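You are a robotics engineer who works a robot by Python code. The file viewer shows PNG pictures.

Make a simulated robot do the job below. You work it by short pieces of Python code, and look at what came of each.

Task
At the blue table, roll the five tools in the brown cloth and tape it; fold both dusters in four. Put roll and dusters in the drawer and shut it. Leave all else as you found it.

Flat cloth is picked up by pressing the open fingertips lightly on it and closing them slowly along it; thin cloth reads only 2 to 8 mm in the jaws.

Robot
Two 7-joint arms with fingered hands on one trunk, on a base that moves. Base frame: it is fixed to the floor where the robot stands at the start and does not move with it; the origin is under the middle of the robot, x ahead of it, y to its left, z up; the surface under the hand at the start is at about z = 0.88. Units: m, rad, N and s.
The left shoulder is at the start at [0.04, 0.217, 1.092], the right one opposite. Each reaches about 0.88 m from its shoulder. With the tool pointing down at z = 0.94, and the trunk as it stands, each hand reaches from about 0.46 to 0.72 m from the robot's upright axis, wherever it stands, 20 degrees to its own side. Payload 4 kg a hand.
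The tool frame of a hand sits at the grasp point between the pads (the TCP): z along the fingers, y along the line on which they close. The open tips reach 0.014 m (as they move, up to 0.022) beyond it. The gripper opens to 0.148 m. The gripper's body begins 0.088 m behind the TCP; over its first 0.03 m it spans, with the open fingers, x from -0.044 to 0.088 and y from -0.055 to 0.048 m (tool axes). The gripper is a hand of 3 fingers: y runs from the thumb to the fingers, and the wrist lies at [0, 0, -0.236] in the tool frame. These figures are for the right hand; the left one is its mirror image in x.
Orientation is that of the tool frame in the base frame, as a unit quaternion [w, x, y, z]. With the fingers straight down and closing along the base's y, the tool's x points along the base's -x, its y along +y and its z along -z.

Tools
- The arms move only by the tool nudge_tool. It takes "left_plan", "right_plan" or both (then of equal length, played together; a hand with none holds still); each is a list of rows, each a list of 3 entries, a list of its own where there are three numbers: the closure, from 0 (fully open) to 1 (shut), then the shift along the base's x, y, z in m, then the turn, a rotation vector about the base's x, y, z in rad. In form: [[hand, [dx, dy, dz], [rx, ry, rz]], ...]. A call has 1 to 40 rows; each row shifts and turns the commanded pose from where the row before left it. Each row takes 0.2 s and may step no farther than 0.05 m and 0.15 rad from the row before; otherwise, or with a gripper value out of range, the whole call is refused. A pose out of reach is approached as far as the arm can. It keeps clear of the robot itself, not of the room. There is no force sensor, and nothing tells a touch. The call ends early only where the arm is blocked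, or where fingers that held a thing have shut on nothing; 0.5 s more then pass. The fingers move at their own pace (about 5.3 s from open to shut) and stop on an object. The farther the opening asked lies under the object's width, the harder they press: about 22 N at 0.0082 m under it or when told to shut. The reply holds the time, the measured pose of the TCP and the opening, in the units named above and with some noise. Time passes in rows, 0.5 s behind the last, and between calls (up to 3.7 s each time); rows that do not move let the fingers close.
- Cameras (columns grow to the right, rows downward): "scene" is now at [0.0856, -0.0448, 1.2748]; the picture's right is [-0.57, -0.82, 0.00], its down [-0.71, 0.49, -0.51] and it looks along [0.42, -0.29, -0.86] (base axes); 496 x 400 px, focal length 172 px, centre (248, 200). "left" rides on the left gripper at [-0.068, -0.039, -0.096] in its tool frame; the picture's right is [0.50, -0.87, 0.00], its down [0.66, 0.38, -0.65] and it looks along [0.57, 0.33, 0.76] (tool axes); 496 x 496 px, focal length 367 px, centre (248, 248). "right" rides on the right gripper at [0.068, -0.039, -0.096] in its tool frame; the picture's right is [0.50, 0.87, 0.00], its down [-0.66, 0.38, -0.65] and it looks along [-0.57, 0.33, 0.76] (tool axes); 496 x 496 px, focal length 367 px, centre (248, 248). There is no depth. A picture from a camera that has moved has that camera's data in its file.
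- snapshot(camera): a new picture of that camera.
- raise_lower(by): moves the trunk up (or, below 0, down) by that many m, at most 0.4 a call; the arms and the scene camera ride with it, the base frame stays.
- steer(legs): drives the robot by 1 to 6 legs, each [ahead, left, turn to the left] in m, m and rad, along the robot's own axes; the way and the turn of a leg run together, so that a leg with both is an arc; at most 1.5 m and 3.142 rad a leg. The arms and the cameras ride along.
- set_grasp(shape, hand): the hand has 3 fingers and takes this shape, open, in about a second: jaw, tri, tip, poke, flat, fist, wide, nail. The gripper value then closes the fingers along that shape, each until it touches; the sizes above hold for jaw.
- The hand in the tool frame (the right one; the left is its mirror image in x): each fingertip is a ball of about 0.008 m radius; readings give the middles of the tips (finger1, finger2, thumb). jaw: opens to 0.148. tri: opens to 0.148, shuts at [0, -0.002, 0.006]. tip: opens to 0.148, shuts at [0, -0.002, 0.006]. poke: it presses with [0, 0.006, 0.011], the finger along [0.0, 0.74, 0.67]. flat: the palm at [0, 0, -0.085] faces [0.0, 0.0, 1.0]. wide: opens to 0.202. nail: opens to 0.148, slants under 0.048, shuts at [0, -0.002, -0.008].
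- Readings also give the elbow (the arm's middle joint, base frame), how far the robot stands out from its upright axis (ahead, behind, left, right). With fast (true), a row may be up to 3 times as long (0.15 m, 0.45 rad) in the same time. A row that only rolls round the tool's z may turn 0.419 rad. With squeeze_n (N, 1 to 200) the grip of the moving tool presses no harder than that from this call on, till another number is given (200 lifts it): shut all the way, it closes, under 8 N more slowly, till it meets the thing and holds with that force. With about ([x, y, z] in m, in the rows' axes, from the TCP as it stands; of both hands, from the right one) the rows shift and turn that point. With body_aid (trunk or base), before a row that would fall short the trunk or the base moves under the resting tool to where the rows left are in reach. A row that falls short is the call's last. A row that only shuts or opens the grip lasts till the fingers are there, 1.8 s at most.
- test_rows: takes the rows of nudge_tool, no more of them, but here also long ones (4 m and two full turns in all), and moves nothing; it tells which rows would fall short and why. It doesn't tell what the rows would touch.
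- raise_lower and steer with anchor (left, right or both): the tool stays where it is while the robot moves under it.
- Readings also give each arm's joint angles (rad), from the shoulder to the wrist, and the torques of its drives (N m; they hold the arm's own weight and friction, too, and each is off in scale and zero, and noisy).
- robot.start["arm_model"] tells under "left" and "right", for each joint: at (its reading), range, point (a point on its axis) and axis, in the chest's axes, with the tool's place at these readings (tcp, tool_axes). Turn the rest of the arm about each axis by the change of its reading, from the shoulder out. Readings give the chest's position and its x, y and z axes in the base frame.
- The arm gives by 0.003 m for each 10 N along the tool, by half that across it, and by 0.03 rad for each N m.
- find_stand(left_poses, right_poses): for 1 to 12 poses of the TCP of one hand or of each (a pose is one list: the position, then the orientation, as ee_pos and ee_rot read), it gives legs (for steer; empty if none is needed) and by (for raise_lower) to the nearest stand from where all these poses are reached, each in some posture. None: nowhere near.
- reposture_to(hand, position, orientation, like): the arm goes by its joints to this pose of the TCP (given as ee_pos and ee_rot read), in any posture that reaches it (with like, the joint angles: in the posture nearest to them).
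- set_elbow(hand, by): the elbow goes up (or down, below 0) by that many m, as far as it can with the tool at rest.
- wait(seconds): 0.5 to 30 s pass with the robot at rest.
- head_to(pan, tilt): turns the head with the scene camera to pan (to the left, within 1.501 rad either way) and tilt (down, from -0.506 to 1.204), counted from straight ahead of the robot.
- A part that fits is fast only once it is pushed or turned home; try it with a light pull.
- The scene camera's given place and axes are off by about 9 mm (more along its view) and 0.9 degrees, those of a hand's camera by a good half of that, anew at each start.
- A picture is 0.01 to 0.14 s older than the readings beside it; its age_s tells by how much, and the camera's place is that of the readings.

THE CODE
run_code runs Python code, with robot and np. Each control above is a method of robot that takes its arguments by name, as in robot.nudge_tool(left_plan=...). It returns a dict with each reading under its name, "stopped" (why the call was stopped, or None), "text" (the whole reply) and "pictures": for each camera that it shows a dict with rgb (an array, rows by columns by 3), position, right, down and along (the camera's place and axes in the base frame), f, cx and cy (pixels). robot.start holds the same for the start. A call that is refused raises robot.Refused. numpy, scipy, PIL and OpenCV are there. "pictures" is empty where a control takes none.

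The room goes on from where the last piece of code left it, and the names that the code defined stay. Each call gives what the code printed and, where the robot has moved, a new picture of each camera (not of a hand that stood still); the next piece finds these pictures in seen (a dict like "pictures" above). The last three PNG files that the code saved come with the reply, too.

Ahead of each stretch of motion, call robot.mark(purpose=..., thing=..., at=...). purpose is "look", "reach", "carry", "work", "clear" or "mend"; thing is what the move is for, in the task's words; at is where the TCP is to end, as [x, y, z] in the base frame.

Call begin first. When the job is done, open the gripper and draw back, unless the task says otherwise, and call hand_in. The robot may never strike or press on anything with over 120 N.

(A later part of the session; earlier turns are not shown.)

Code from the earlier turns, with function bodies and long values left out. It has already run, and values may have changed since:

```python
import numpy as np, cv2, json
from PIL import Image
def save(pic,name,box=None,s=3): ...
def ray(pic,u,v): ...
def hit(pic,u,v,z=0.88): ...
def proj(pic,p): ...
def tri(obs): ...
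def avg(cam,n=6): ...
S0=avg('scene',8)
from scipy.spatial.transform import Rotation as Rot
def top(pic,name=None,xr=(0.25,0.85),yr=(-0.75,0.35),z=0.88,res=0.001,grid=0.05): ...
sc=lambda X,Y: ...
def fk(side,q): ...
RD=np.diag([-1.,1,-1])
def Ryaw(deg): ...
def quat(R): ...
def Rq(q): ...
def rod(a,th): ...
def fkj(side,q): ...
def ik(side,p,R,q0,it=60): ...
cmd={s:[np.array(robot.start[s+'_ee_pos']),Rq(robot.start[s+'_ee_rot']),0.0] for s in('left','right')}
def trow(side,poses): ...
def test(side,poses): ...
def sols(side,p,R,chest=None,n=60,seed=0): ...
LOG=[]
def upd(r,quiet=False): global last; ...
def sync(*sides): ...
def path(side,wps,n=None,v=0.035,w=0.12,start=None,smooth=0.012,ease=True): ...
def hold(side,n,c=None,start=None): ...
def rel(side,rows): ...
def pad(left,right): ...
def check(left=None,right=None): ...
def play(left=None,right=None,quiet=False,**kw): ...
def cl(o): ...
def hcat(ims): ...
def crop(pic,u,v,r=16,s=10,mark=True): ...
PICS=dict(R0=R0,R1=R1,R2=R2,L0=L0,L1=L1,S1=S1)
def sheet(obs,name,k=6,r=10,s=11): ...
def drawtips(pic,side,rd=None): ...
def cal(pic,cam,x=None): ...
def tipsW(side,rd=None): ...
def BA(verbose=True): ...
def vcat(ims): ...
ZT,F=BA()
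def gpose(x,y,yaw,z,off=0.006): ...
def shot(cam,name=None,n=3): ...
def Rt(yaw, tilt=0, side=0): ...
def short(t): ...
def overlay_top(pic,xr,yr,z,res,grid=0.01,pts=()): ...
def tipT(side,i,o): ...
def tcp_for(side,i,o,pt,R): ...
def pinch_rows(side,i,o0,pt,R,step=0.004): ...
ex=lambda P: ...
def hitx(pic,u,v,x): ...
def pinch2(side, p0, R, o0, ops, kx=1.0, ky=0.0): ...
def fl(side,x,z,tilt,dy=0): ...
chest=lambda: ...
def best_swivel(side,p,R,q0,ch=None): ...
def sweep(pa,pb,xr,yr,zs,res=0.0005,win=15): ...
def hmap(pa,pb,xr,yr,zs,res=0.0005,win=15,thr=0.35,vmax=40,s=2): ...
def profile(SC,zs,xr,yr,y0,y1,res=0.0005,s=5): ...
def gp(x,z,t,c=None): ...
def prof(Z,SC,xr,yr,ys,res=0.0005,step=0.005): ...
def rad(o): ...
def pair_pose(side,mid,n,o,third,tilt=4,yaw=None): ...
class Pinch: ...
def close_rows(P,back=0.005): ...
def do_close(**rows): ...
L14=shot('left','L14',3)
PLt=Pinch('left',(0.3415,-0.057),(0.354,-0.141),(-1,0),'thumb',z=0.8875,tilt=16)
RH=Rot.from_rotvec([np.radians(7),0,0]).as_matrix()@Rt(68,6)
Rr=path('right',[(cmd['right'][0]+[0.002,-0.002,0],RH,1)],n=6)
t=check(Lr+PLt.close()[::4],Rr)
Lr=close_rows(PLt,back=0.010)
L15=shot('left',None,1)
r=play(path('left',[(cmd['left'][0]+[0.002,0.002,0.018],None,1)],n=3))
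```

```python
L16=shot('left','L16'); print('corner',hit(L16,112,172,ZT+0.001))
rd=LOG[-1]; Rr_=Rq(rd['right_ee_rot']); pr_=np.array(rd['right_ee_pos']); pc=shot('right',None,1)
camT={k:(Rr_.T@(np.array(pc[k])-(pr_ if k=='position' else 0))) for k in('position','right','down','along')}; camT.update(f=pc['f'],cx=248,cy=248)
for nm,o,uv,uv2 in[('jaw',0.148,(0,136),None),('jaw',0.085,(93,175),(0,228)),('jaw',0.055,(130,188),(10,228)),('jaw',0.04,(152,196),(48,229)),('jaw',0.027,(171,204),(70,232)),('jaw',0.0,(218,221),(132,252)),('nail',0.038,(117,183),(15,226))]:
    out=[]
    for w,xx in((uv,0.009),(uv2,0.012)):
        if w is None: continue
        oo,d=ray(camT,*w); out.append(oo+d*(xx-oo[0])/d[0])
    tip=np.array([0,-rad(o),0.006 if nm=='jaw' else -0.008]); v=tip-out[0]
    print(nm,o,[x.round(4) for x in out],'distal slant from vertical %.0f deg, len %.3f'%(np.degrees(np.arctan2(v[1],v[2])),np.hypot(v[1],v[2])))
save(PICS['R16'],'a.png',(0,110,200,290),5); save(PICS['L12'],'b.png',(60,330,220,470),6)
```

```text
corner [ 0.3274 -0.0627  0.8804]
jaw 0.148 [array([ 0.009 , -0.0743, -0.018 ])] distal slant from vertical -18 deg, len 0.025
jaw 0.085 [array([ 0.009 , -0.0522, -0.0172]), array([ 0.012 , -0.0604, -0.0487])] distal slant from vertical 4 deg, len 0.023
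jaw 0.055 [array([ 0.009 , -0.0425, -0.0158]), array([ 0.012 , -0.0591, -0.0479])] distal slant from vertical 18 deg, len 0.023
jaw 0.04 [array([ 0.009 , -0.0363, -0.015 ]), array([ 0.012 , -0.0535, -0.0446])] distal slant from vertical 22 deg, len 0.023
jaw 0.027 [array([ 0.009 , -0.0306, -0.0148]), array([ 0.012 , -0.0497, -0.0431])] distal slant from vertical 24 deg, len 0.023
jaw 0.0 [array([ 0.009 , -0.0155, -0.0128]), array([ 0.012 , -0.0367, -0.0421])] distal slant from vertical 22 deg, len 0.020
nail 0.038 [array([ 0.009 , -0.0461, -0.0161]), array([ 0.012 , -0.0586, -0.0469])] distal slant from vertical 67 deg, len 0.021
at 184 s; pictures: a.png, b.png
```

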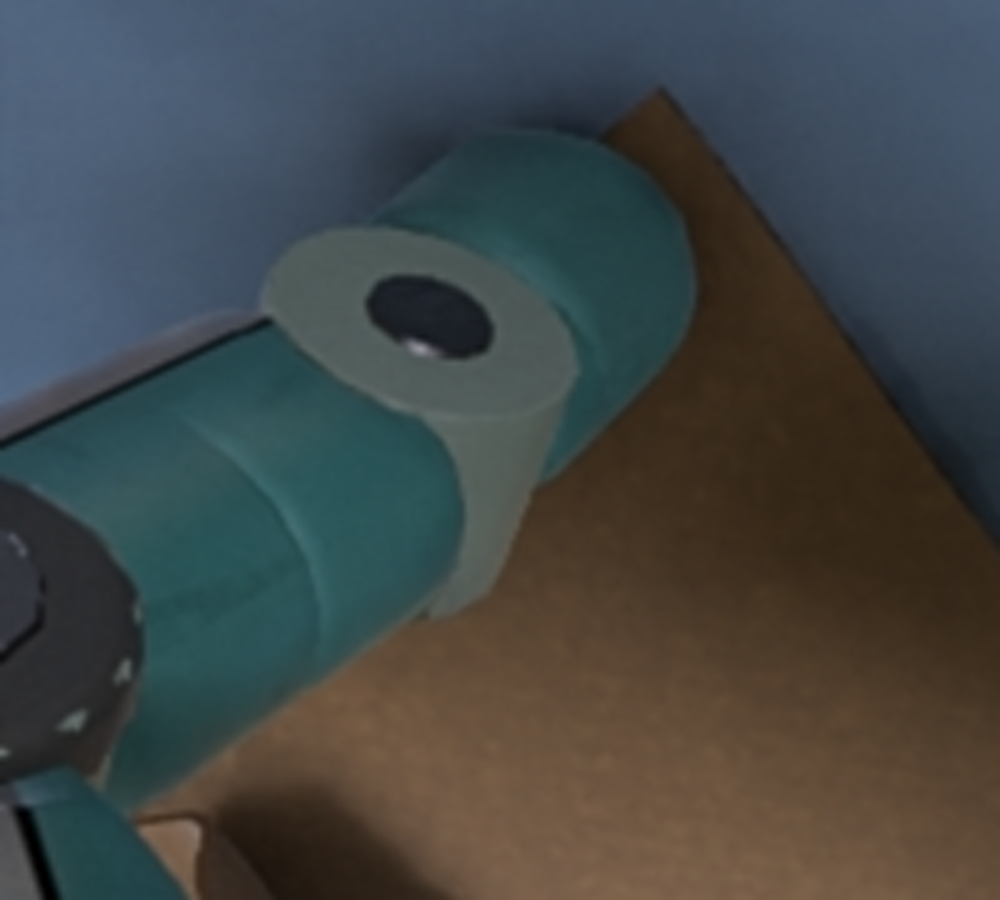

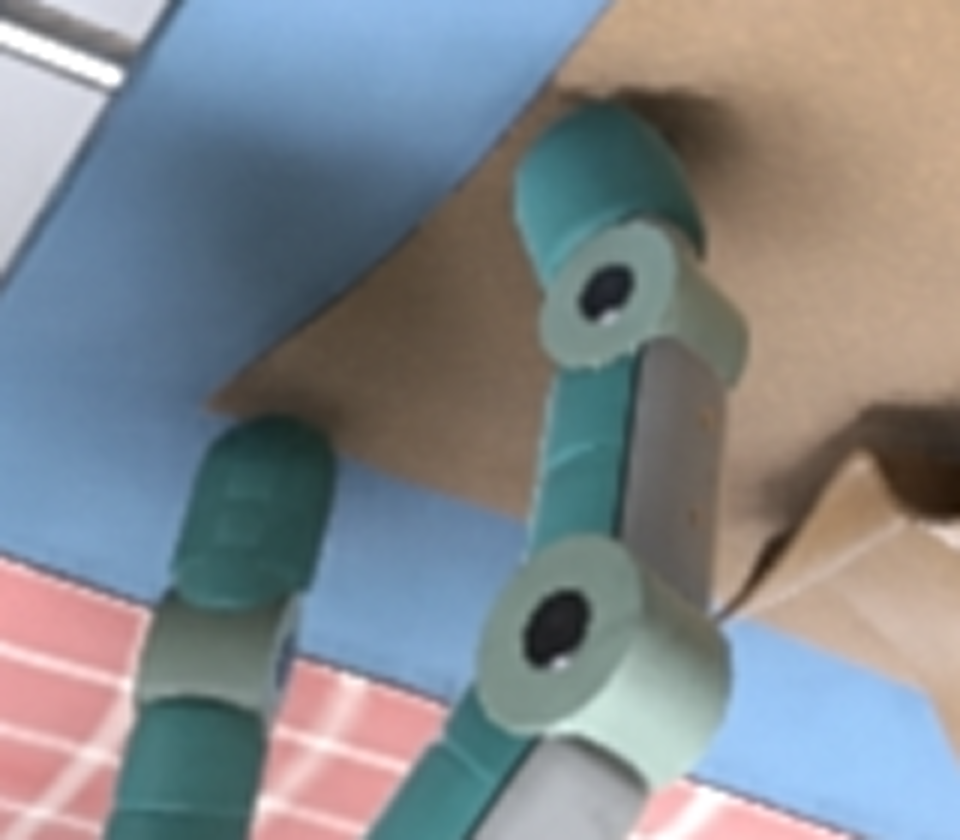

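```python
class Drag:
    """one digit drags the corner along d toward the other two, which hover"""
    def __init__(s,side,digit,pt,d,o,z=0.8868,hover=0.006):
        s.side=side; s.i={'f1':0,'f2':1,'thumb':2}[digit]; s.o=o; s.z=z; s.pt=np.array(pt,float); s.d=np.array(d,float)/np.linalg.norm(d); s.hover=hover
        t=RD@tipT(side,s.i,o); R=Rot.from_euler('z',np.arctan2(-s.d[1],-s.d[0])-np.arctan2(t[1],t[0])).as_matrix()@RD
        ax=np.cross(np.r_[s.d,0],[0,0,1.]); s.R=Rot.from_rotvec(ax*np.arcsin(hover/(1.5*rad(o)))).as_matrix()@R
        s.k=1.0
    def pose(s,o,dz=0):
        o=max(o,0); tip=np.r_[s.pt+s.d*s.k*(rad(s.o)-rad(o)),s.z+dz]
        return tip-s.R@tipT(s.side,s.i,o),s.R,(cl(o) if o>0.0115 else 1.0)
    def close(s,o_from=None,o_to=0.0,step=0.0048,ease=0.0018):
        o_from=s.o if o_from is None else o_from
        ops=list(np.arange(o_from-step,max(o_to,0.0115),-step))+([0.007,0.003,0] if o_to<=0 else [o_to])
        return [s.pose(o,ease*np.clip((0.035-o)/0.02,0,1)) for o in ops]
sync('left')
DL=Drag('left','f1',(0.335,-0.070),(1,-1),0.072)
robot.mark(purpose='mend',thing='near left corner of the brown cloth',at=DL.pose(DL.o)[0].tolist())
print(np.degrees(np.arctan2(-DL.R[0,1],DL.R[1,1])),(np.array([tipT('left',i,DL.o) for i in range(3)])@DL.R.T+DL.pose(DL.o)[0]).round(4))
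Lr=path('left',[DL.pose(DL.o,0.014)],n=12,ease=False)
Lr+=path('left',[DL.pose(DL.o)],n=4,start=Lr[-1],ease=False)
t=check(Lr); print(short(t))
if 'every row' in t:
    r=play(Lr); La=shot('left',None,2)
    r=play(DL.close(o_to=0.048)); Lb=shot('left',None,2)
    Image.fromarray(hcat([cv2.resize(x['rgb'][80:420,60:440],None,fx=1.8,fy=1.8,interpolation=cv2.INTER_CUBIC) for x in(La,Lb)])).save('a.png')
```

```text
105.1021126143875 [[ 0.335  -0.07    0.8868]
 [ 0.3545 -0.1434  0.8928]
 [ 0.4084 -0.0895  0.8928]]
every row is in reach
t=187.5 stopped: None | base [-0.0804, -0.1693, 0.0] chest [-0.075, -0.1694, 1.0917]
  left [ 0.3645 -0.0997  0.8992] err mm [-1.1  0.9  2.4] rot [ 0.1 -0.1 -0.1] open 0.072 q [ 1.74  0.48 -1.65  1.99 -2.03  1.74  1.23]
     tips [[0.3337, -0.0684, 0.889], [0.3531, -0.1424, 0.8952], [0.4071, -0.0896, 0.8947]] tau [18.09, -1.61, 3.17, -2.36, -0.06, -0.23, -0.07]
  right [ 0.3714 -0.2453  0.9142] err mm [0.2 0.6 0.3] rot [-0.1 -0.1 -0.1] open 0.0162 q [ 1.74  0.51 -1.6   2.   -2.06  1.77  1.33]
     tips [[0.3664, -0.2501, 0.9119], [0.3719, -0.2362, 0.9133], [0.3816, -0.2492, 0.9126]] tau [17.08, -0.19, 7.6, -1.39, 0.02, -0.06, -0.03]
t=189.8 stopped: None | base [-0.0804, -0.1694, 0.0] chest [-0.0747, -0.1697, 1.0917]
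  left [ 0.365  -0.1     0.8968] err mm [-0.6  0.6  1.1] rot [-0.1 -0.1 -0.2] open 0.0472 q [ 1.74  0.48 -1.65  1.99 -2.03  1.73  1.23]
     tips [[0.3458, -0.0799, 0.8891], [0.3563, -0.1302, 0.8918], [0.3961, -0.0926, 0.8922]] tau [19.63, -1.27, 3.94, -1.58, 0.19, 0.17, -0.07]
  right [ 0.3713 -0.2459  0.9137] err mm [ 0.1  0.  -0.2] rot [-0.1 -0.1 -0.1] open 0.0162 q [ 1.74  0.51 -1.6   2.   -2.06  1.77  1.33]
     tips [[0.3663, -0.2507, 0.9114], [0.3718, -0.2368, 0.9128], [0.3815, -0.2498, 0.9121]] tau [17.37, -0.04, 7.64, -0.72, 0.0, -0.04, 0.0]
at 190 s; pictures: scene, left, a.png
```

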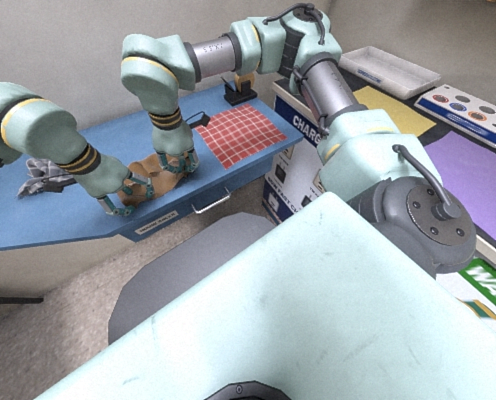

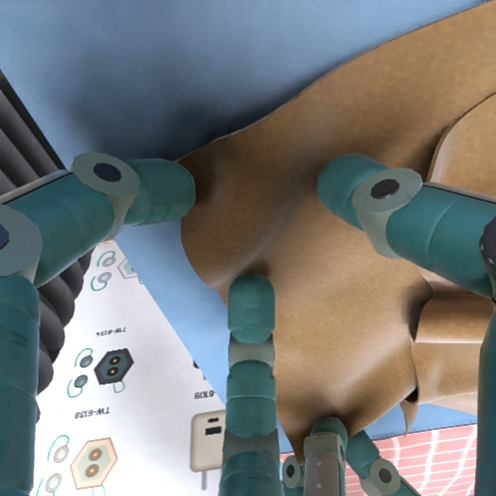

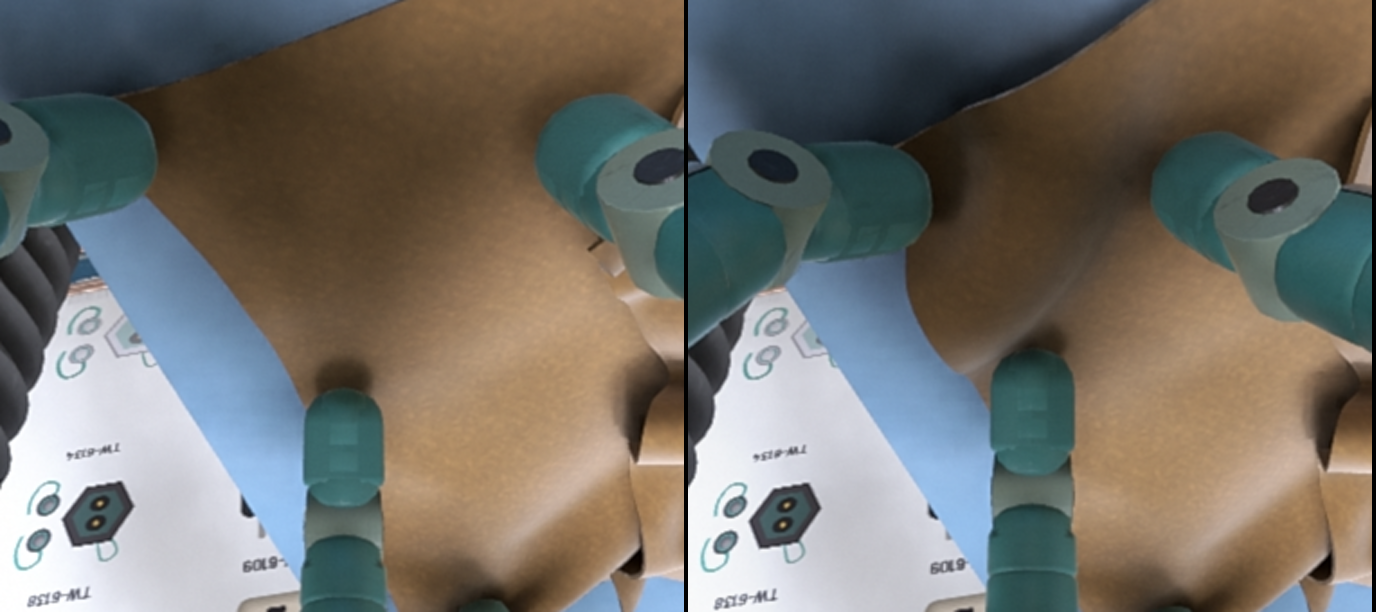

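```python
robot.mark(purpose='work',thing='near edge of the brown cloth',at=[0.367,-0.095,0.915])
r=do_close(left=DL.close(o_from=0.048)); print(r['clock'],r['left_opening'],r['left_fingertips'])
r=play(path('left',[(cmd['left'][0]+[0.0,0.006,0.018],None,1)],n=3))
```

```text
192.6 0.0166 [[-0.0081, 0.0028, 0.0019], [0.0076, 0.0024, 0.0017], [0.0, -0.01, 0.0031]]
t=193.9 stopped: None | base [-0.0804, -0.1693, 0.0] chest [-0.0746, -0.1694, 1.0917]
  left [ 0.3649 -0.0943  0.9132] err mm [-0.8  0.4 -0.1] rot [-0.2 -0.3 -0.2] open 0.0148 q [ 1.77  0.5  -1.63  1.99 -2.01  1.75  1.2 ]
     tips [[0.3597, -0.0878, 0.9094], [0.3646, -0.1024, 0.912], [0.3746, -0.0921, 0.9111]] tau [21.12, 1.31, 4.08, -2.46, 0.02, 0.33, -0.11]
  right [ 0.3714 -0.2449  0.9138] err mm [ 0.2  1.  -0.1] rot [-0.1 -0.1 -0.1] open 0.0158 q [ 1.74  0.51 -1.6   2.   -2.06  1.77  1.33]
     tips [[0.3664, -0.2497, 0.9115], [0.3719, -0.2358, 0.9129], [0.3816, -0.2488, 0.9122]] tau [17.05, 0.45, 7.17, -1.33, -0.09, 0.37, 0.01]
at 194 s; pictures: scene, left
```

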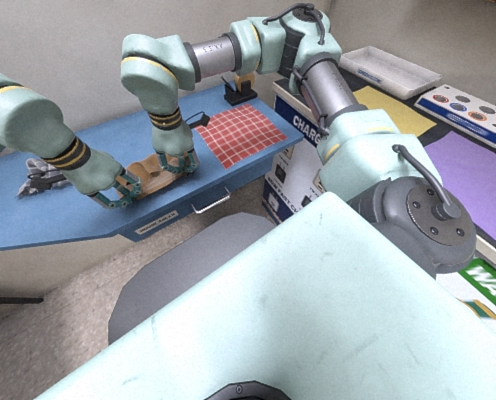

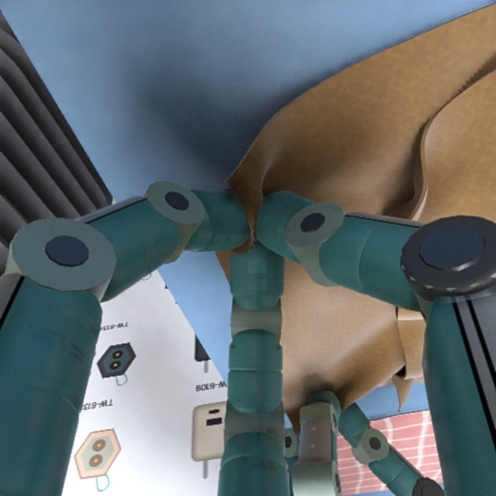

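```python
sync()
def tl(side,x,z,tilt,dy=0):
    if side=='left': return (np.array([x-0.004,-0.097+dy,z]),Rot.from_rotvec([0,-np.radians(tilt),0]).as_matrix()@Rot.from_rotvec([np.radians(-3),0,0]).as_matrix()@Ryaw(105),1.0)
    return (np.array([x+0.002,-0.241-dy,z]),Rot.from_rotvec([0,-np.radians(tilt),0]).as_matrix()@Rot.from_rotvec([np.radians(6),0,0]).as_matrix()@Ryaw(70),1.0)
W=[(0.385,0.935,0),(0.415,0.955,-8),(0.452,0.962,-16)]
W2=[(0.48,0.95,-22),(0.495,0.925,-28)]
robot.mark(purpose='work',thing='wrap the brown cloth round the tools',at=tl('right',*W2[-1])[0].tolist())
Lr=path('left',[tl('left',*w) for w in W],n=10); Rr=path('right',[tl('right',*w) for w in W],n=10)
print(short(check(Lr+[tl('left',*w) for w in W2],Rr+[tl('right',*w) for w in W2])))
r=play(Lr,Rr)
S6=shot('scene','S6',8); save(S6,'b.png',(95,120,215,220),10)
```

```text
left hand would fall short: row 12 (row 12: the arm is stretched; short by 0.008 m and 0.035 rad; no clear posture reaches the last pose from here; it does with the base 0.1 m ahead and 0.0 to the left; it does with the tool turned by [-0.105, -0.227, 0.07] rad about the base axes; with body_aid the robot looks for a place from which the rows are in reach) | right hand would fall short: row 12 (row 12: the arm is stretched; short by 0.011 m and 0.052 rad; no clear posture reaches the last pose from here; it does with the base 0.1 m ahead and 0.0 to the left; it does with the tool turned by [-0.175, -0.489, 0.035] rad about the base axes; with body_aid the robot looks for a place from which the rows are in reach)
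t=198.1 stopped: None | base [-0.0804, -0.1693, 0.0] chest [-0.0737, -0.1694, 1.0917]
  left [ 0.4473 -0.0961  0.9621] err mm [-0.7  0.9  0.1] rot [ 0.2 -0.   0.2] open 0.014 q [ 1.86  0.26 -1.78  1.18 -1.73  2.08  0.47]
     tips [[0.4411, -0.0896, 0.9604], [0.447, -0.1039, 0.9604], [0.455, -0.0929, 0.9576]] tau [24.66, 0.35, 3.55, -2.2, 0.11, 0.14, 0.08]
  right [ 0.4543 -0.2412  0.9622] err mm [ 0.3 -0.2  0.2] rot [ 0.1  0.2 -0. ] open 0.0158 q [ 1.83  0.27 -1.73  1.15 -1.74  2.08  0.53]
     tips [[0.449, -0.2462, 0.9617], [0.4541, -0.2321, 0.9615], [0.4633, -0.2445, 0.9568]] tau [20.9, 0.86, 6.81, -1.67, 0.32, 0.2, 0.03]
at 201 s; pictures: scene, right, left, b.png
```

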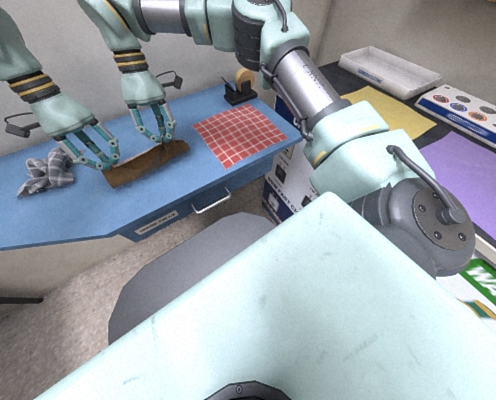

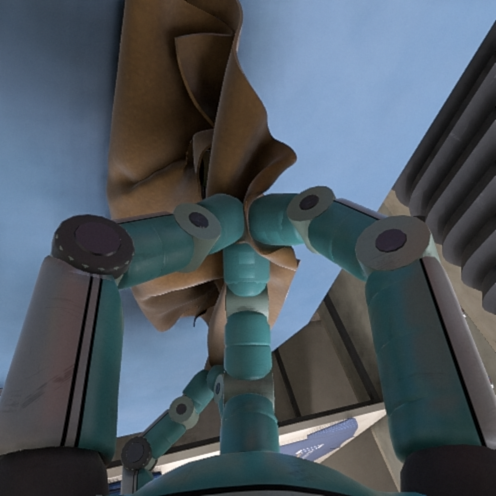

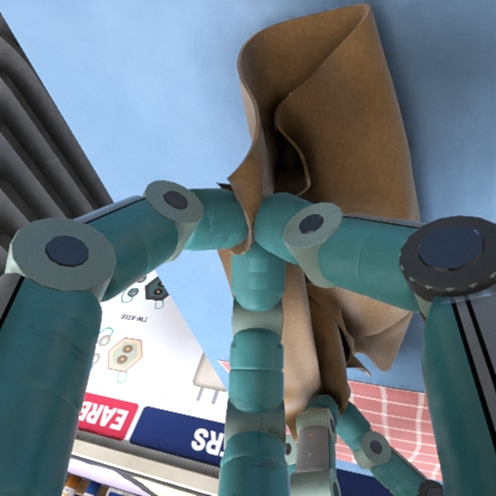

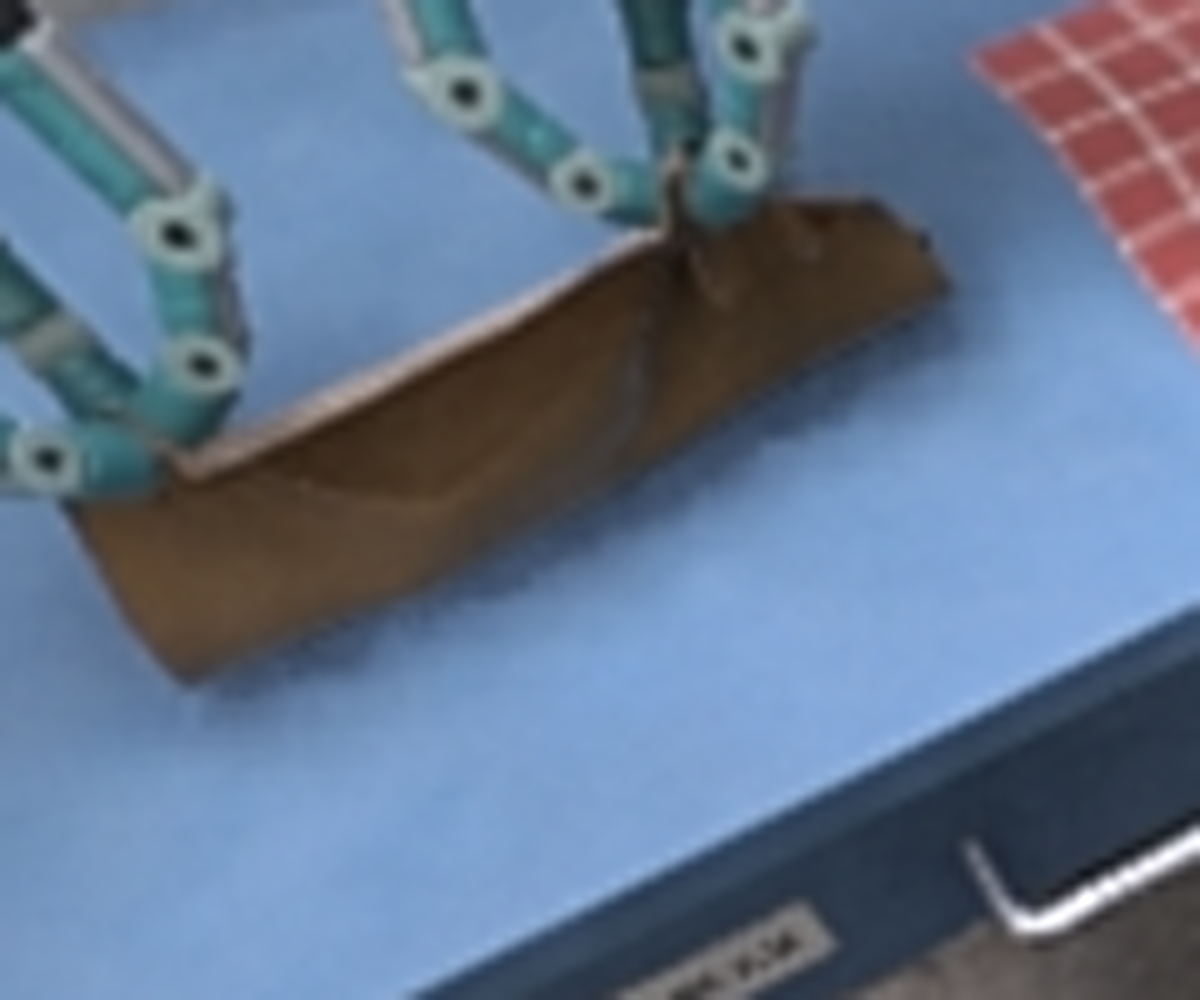

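```python
W2=[(0.479,0.949,-20),(0.490,0.922,-23)]
Lr=path('left',[tl('left',*w) for w in W2],n=7); Rr=path('right',[tl('right',*w) for w in W2],n=7)
t=check(Lr,Rr); print(short(t))
r=play(Lr,Rr)
S6=shot('scene','S6',8); save(S6,'b.png',(95,120,215,220),10)
L17=shot('left','L17',4); R21=shot('right','R21',4)
kw=dict(xr=(0.40,0.55),yr=(-0.32,-0.02),res=0.0004,grid=0.01)
Image.fromarray(vcat([top(L17,None,z=ZT+0.015,**kw),top(R21,None,z=ZT+0.015,**kw),top(S6,None,z=ZT+0.015,**kw)])).save('a.png')
```

```text
every row is in reach
t=208.0 stopped: None | base [-0.0804, -0.1693, 0.0] chest [-0.0735, -0.1694, 1.0917]
  left [ 0.4851 -0.0962  0.9219] err mm [-0.9  0.8 -0.1] rot [ 0.2 -0.2  0.2] open 0.014 q [ 1.77  0.07 -1.95  0.7  -1.71  2.25  0.06]
     tips [[0.4788, -0.0897, 0.9209], [0.4854, -0.1037, 0.9205], [0.4922, -0.093, 0.9165]] tau [27.21, 0.86, 2.87, -3.39, 0.06, 0.13, 0.02]
  right [ 0.4915 -0.2417  0.9219] err mm [-0.5 -0.7 -0.1] rot [-0.1  0.1 -0.1] open 0.0158 q [ 1.74  0.06 -1.91  0.63 -1.73  2.27  0.1 ]
     tips [[0.4862, -0.2467, 0.9221], [0.4912, -0.2326, 0.9212], [0.4998, -0.2451, 0.9155]] tau [22.77, 1.43, 4.58, -2.41, 0.32, 0.17, 0.05]
at 208 s; pictures: scene, right, left, b.png, a.png
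```

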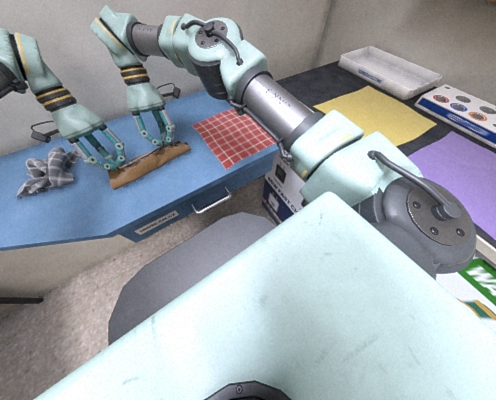

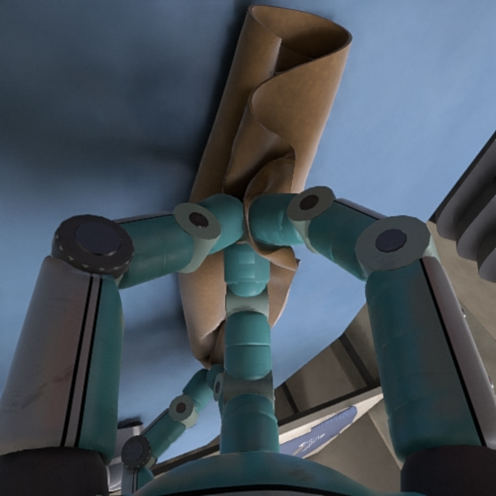

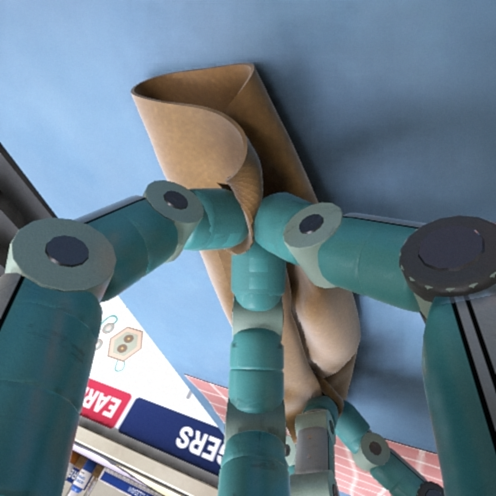

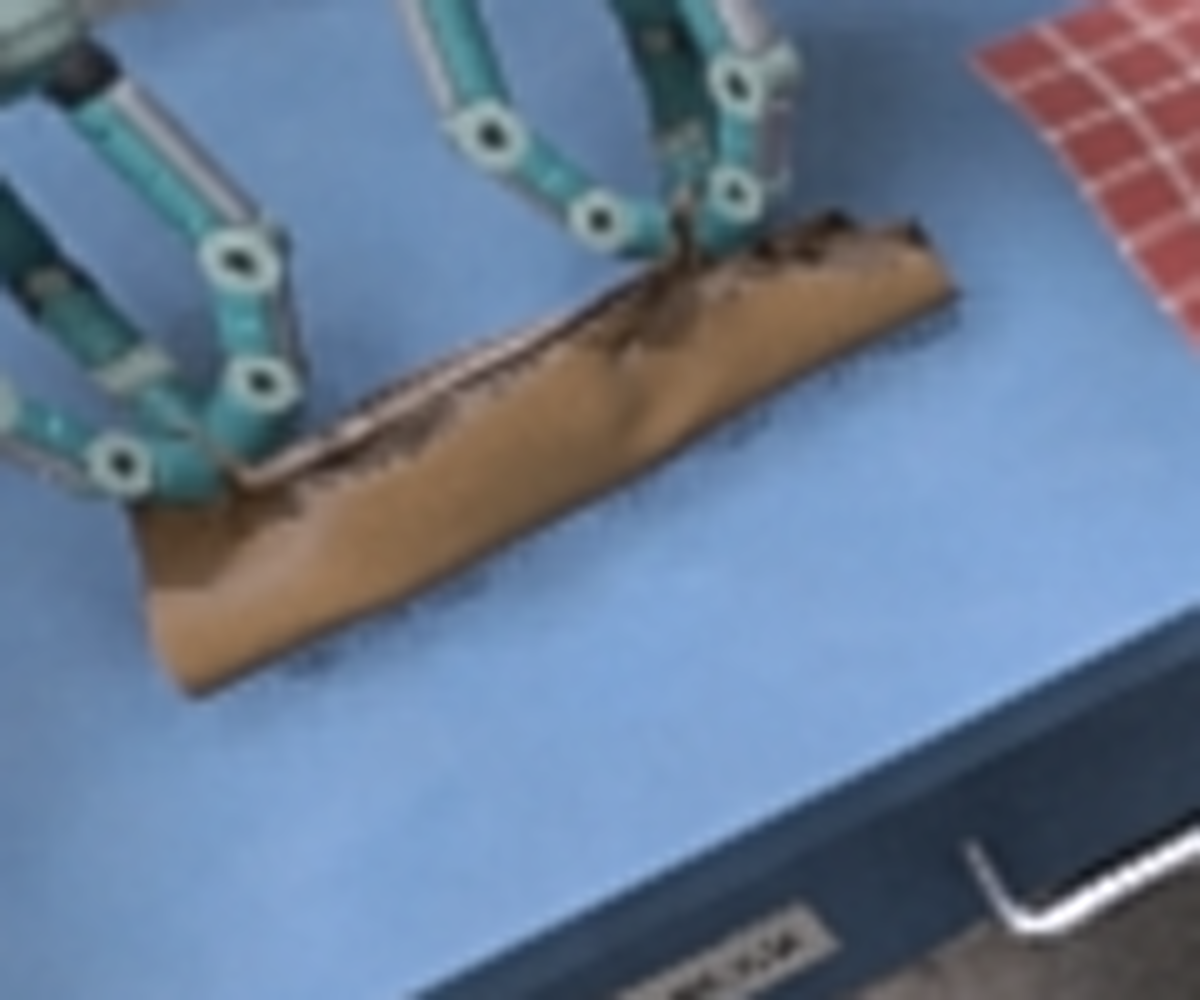

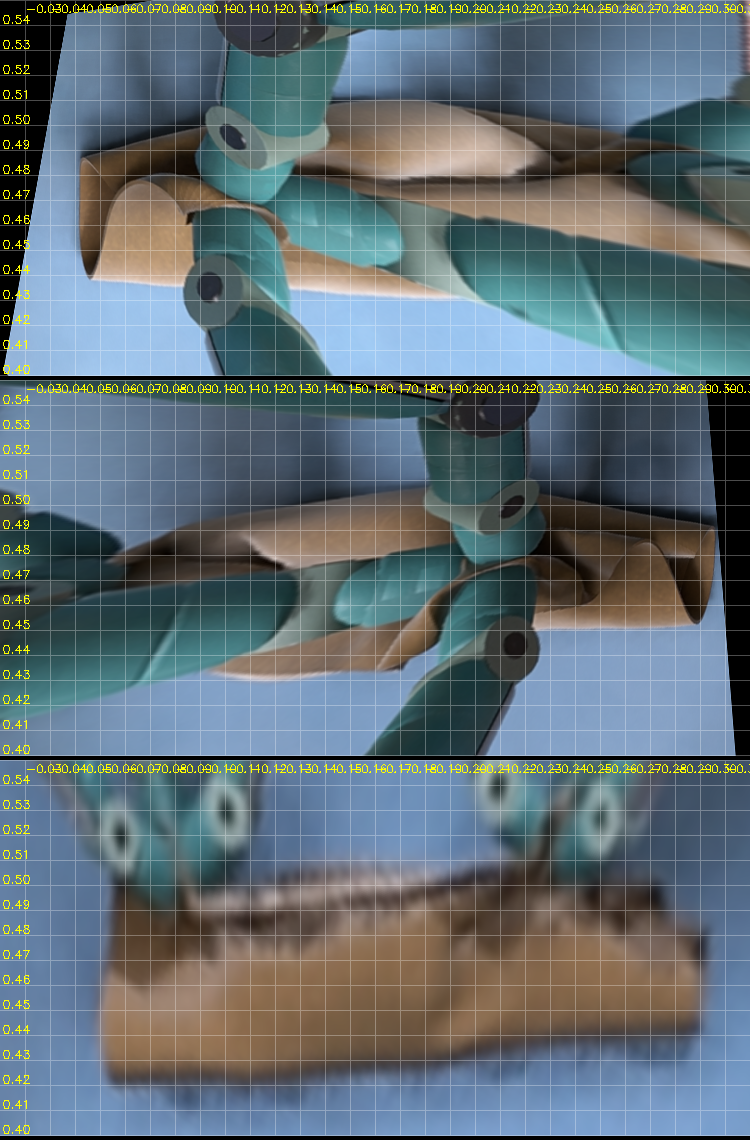

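```python
Lr=path('left',[tl('left',0.492,0.914,-22)],n=2,ease=False); Rr=path('right',[tl('right',0.492,0.914,-22)],n=2,ease=False)
p,R,_=Rr[-1]
robot.mark(purpose='clear',thing='end of the brown cloth',at=[0.50,-0.30,0.985])
Rr+=path('right',[(p+[0,-0.002,0.003],R,cl(0.036))],n=5,start=Rr[-1],ease=False)
Rr+=path('right',[(p+[0.008,-0.012,0.035],R,cl(0.036)),([0.50,-0.30,0.985],Rt(50,0),cl(0.04))],n=8,start=Rr[-1])
t=check(Lr,Rr); print(short(t))
r=play(Lr,Rr)
S6=shot('scene','S6',8); save(S6,'b.png',(95,120,215,220),10)
```

```text
every row is in reach
t=213.1 stopped: None | base [-0.0804, -0.1693, 0.0] chest [-0.0736, -0.1698, 1.0917]
  left [ 0.487  -0.0965  0.9144] err mm [-1.   0.5  0.4] rot [0.3 0.3 0.3] open 0.014 q [ 1.75  0.07 -1.94  0.7  -1.72  2.22  0.08]
     tips [[0.4807, -0.09, 0.9134], [0.4873, -0.104, 0.913], [0.4941, -0.0933, 0.909]] tau [26.74, 0.43, 3.35, -3.34, 0.45, 0.13, 0.1]
  right [ 0.4992 -0.3008  0.9851] err mm [-0.8 -0.8  0.1] rot [0.2 0.1 0.1] open 0.0385 q [ 1.92  0.38 -1.77  1.27 -1.88  1.95  0.93]
     tips [[0.4728, -0.31, 0.9787], [0.504, -0.2735, 0.9795], [0.5207, -0.3195, 0.9789]] tau [19.84, -0.79, 6.77, -2.65, 0.05, -0.04, -0.03]
at 213 s; pictures: scene, right, left, b.png
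```

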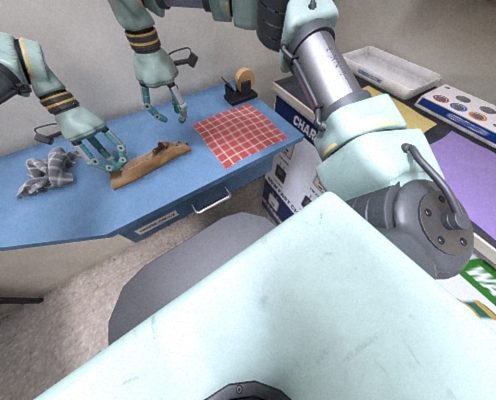

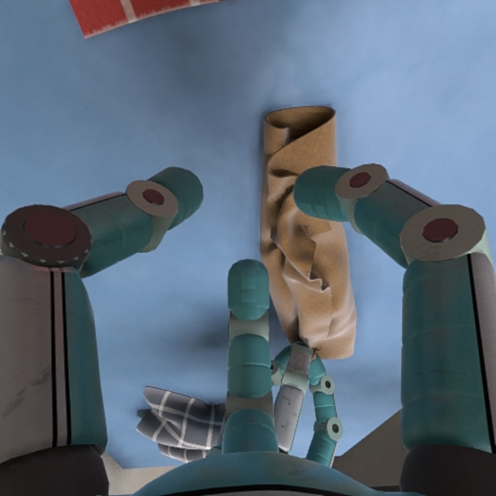

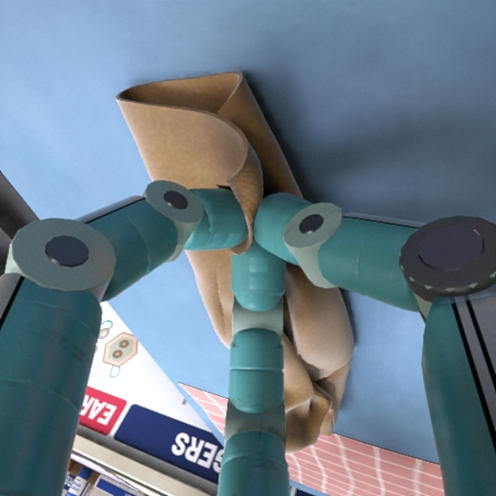

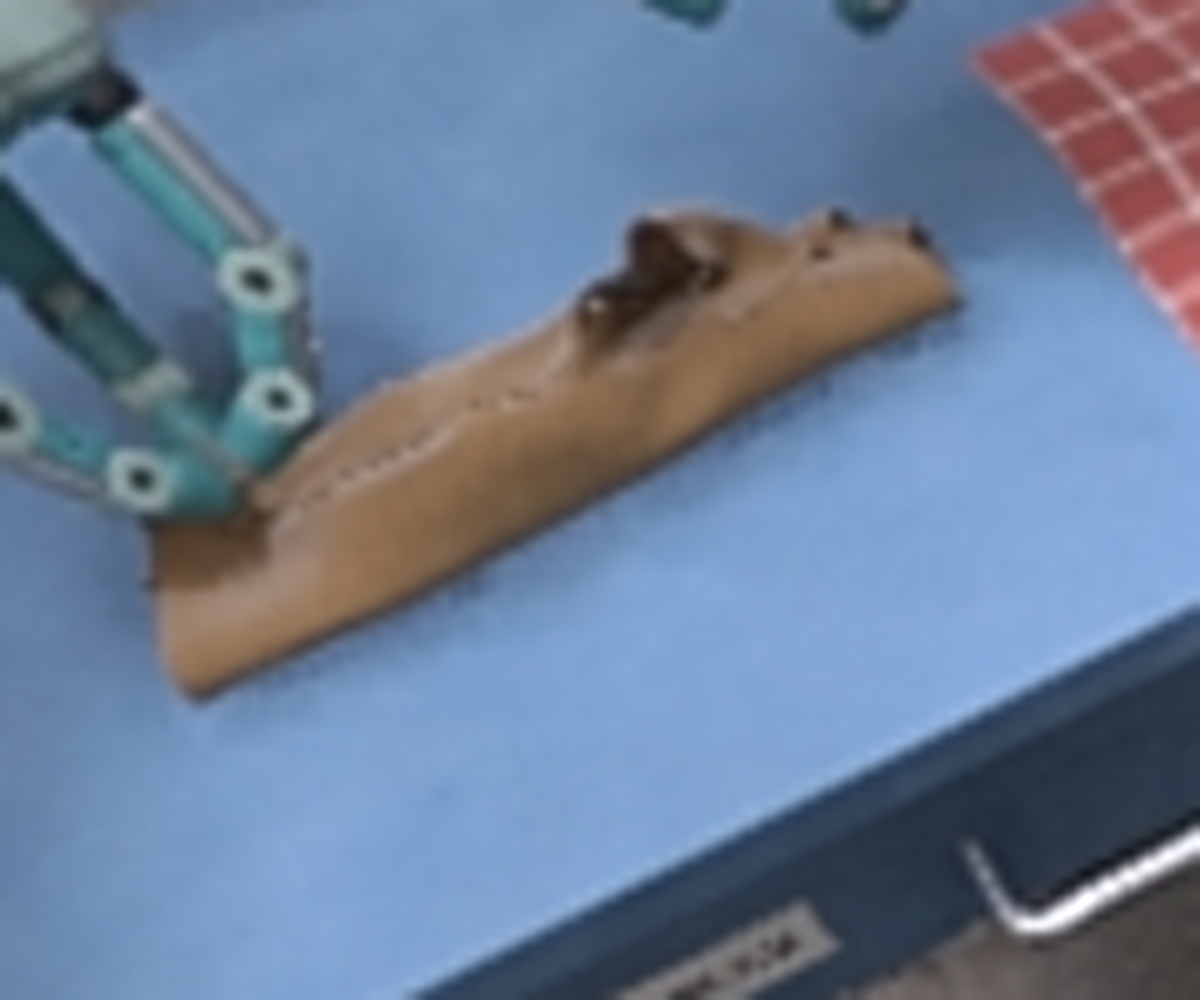

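```python
R22=shot('right','R22',6); L18=shot('left','L18',4)
Image.fromarray(hcat([cv2.resize(R22['rgb'][90:380,230:390],None,fx=4,fy=4,interpolation=cv2.INTER_CUBIC),cv2.resize(L18['rgb'][240:470,230:390],None,fx=5,fy=5,interpolation=cv2.INTER_CUBIC)])).save('a.png')
S7=shot('scene','S7',10); save(S7,'b.png',(210,55,270,115),14)
save(PICS['R0'],'c.png',(55,235,125,350),9)
```

```text
at 213 s; pictures: a.png, b.png, c.png
```

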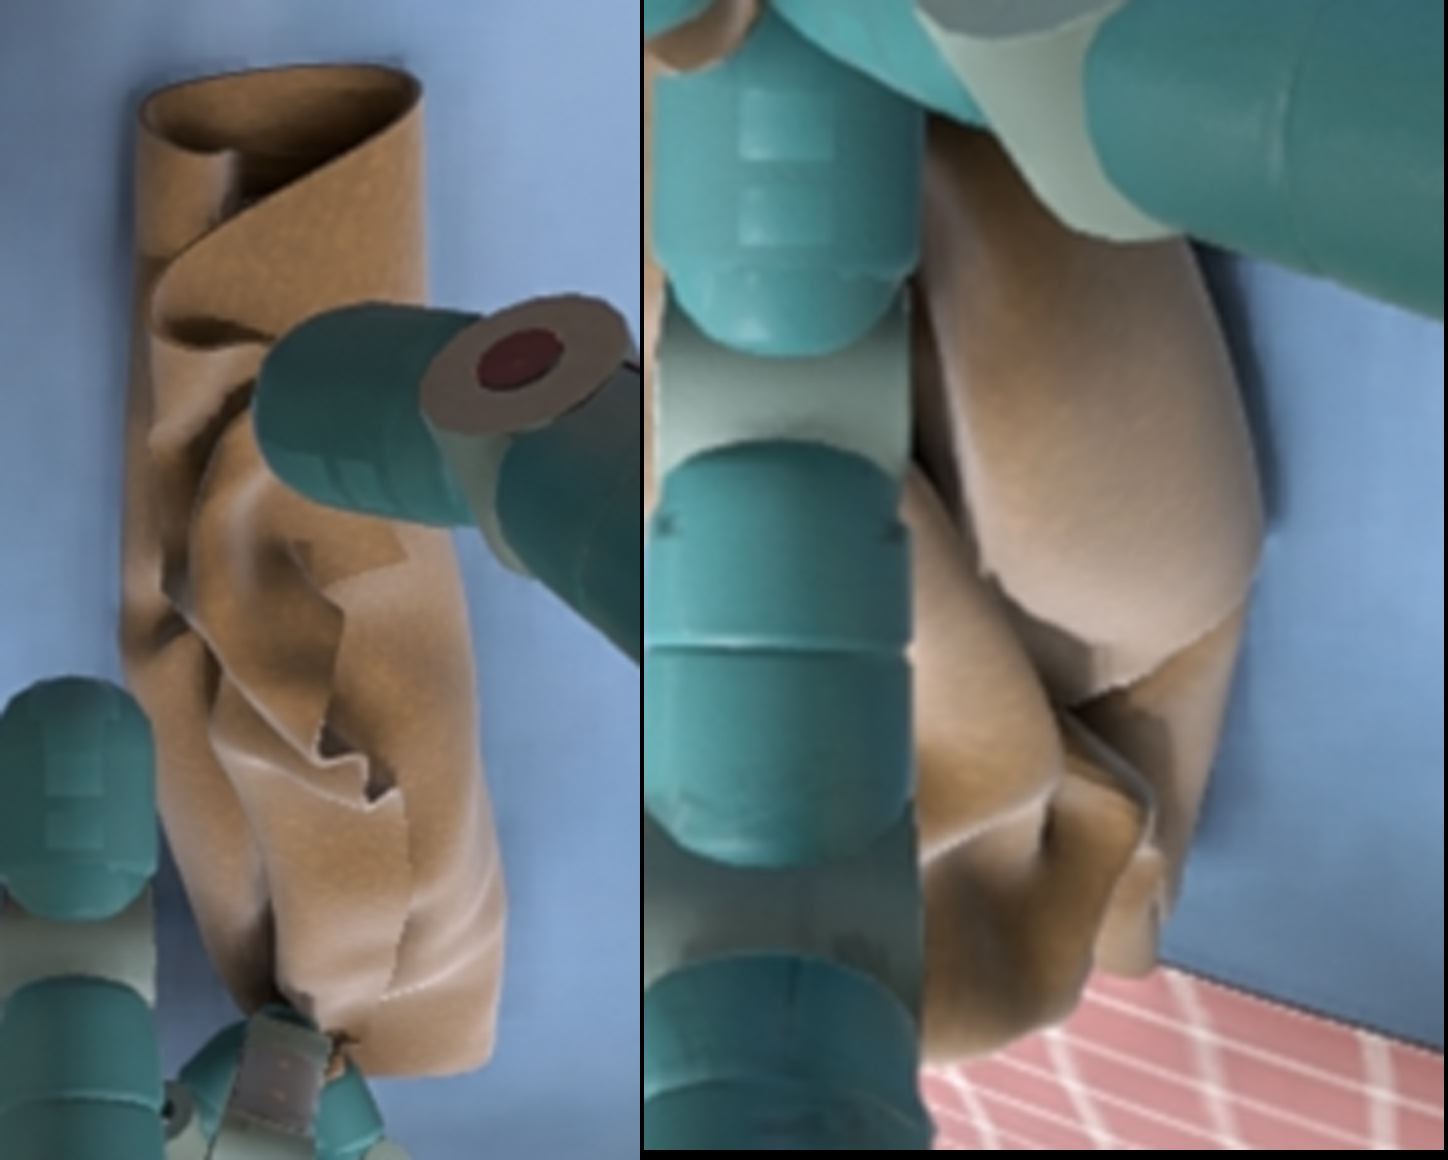

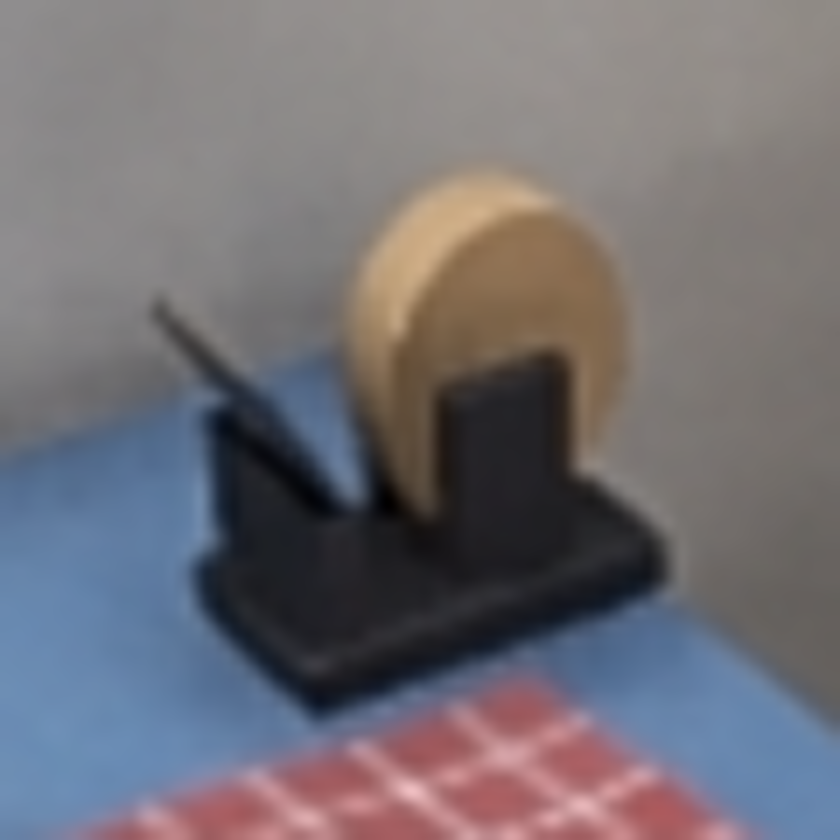

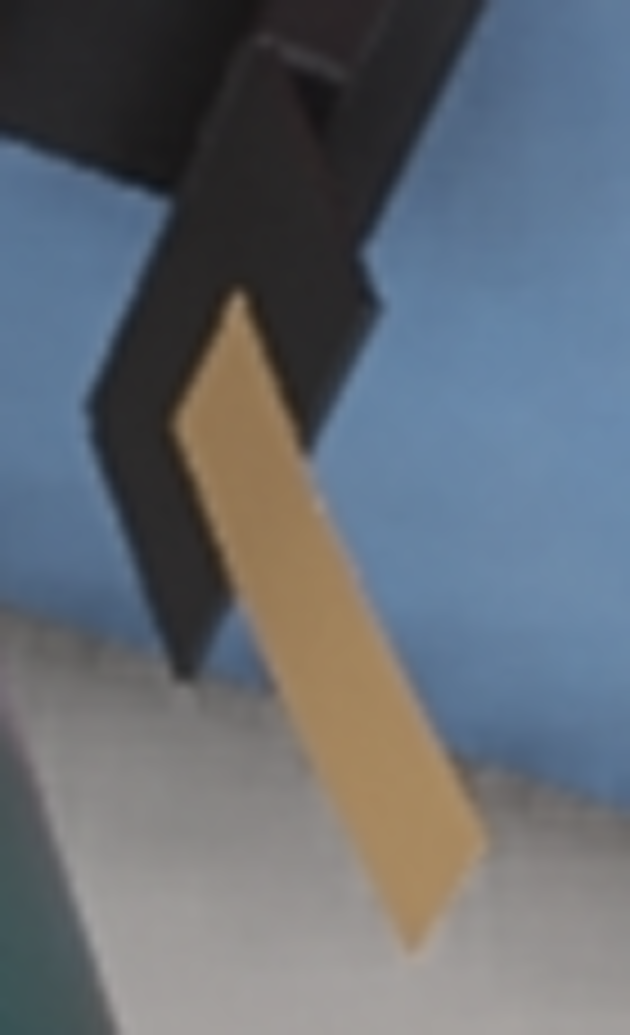

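```python
R0c=cal(PICS['R0'],'right'); S1c=cal(PICS['S1'],'scene')
o,d1=ray(S7,210+155/14,55+303/14); _,d2=ray(S7,210+335/14,55+508/14); nT=np.cross(d1,d2); nT/=np.linalg.norm(nT); print('normal',nT)
TC=[]
for uv in[(108.9,329.2),(100.9,341.1),(81.7,266.9),(74.2,282.2),(55+185/9,235+683/9),(55+380/9,235+305/9),(55+88/9,235+410/9),(55+262/9,235+40/9)]:
    oo,d=ray(R0c,*uv); p=oo+d*((o-oo)@nT)/(d@nT); TC.append(p); print(uv,p,proj(S7,p).round(1),proj(cal(S0,'scene'),p).round(1))
TC=np.array(TC); tip=TC[:2].mean(0); base=TC[2:4].mean(0); print('len',np.linalg.norm(tip-base),'w',np.linalg.norm(TC[0]-TC[1]),np.linalg.norm(TC[2]-TC[3]),'dir',(tip-base)/np.linalg.norm(tip-base),'across',(TC[1]-TC[0])/np.linalg.norm(TC[1]-TC[0]))
im=cv2.resize(S0['rgb'][50:120,250:330],None,fx=12,fy=12,interpolation=cv2.INTER_CUBIC)
for p in TC: u=(proj(cal(S0,'scene'),p)-[250,50])*12; cv2.circle(im,(int(u[0]),int(u[1])),4,(255,0,0),-1)
Image.fromarray(im).save('a.png')
```

```text
normal [ 0.1079  0.7895 -0.6041]
(108.9, 329.2) [ 0.6083 -0.5075  0.9995] [216.7  71.7] [270.4  67. ]
(100.9, 341.1) [ 0.6275 -0.5089  1.001 ] [214.2  68.8] [267.3  64.3]
(81.7, 266.9) [ 0.6067 -0.5511  0.9422] [229.5  86.3] [277.9  81.7]
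(74.2, 282.2) [ 0.629  -0.5522  0.9448] [226.5  82.9] [274.5  78.4]
(75.55555555555556, 310.8888888888889) [ 0.6471 -0.5401  0.9638] [220.6  76.2] [269.6  71.8]
(97.22222222222223, 268.8888888888889) [ 0.5859 -0.5372  0.9566] [228.9  85.6] [279.2  80.8]
(64.77777777777777, 280.55555555555554) [ 0.6436 -0.5618  0.9348] [227.   83.4] [273.7  79. ]
(84.11111111111111, 239.44444444444446) [ 0.5846 -0.5589  0.928 ] [234.8  92.2] [282.6  87.5]
len 0.07143244056845788 w 0.019229175412837654 0.022490199716744663 dir [0.0003 0.6077 0.7942] across [ 0.994  -0.074   0.0808]
at 213 s; pictures: a.png
```

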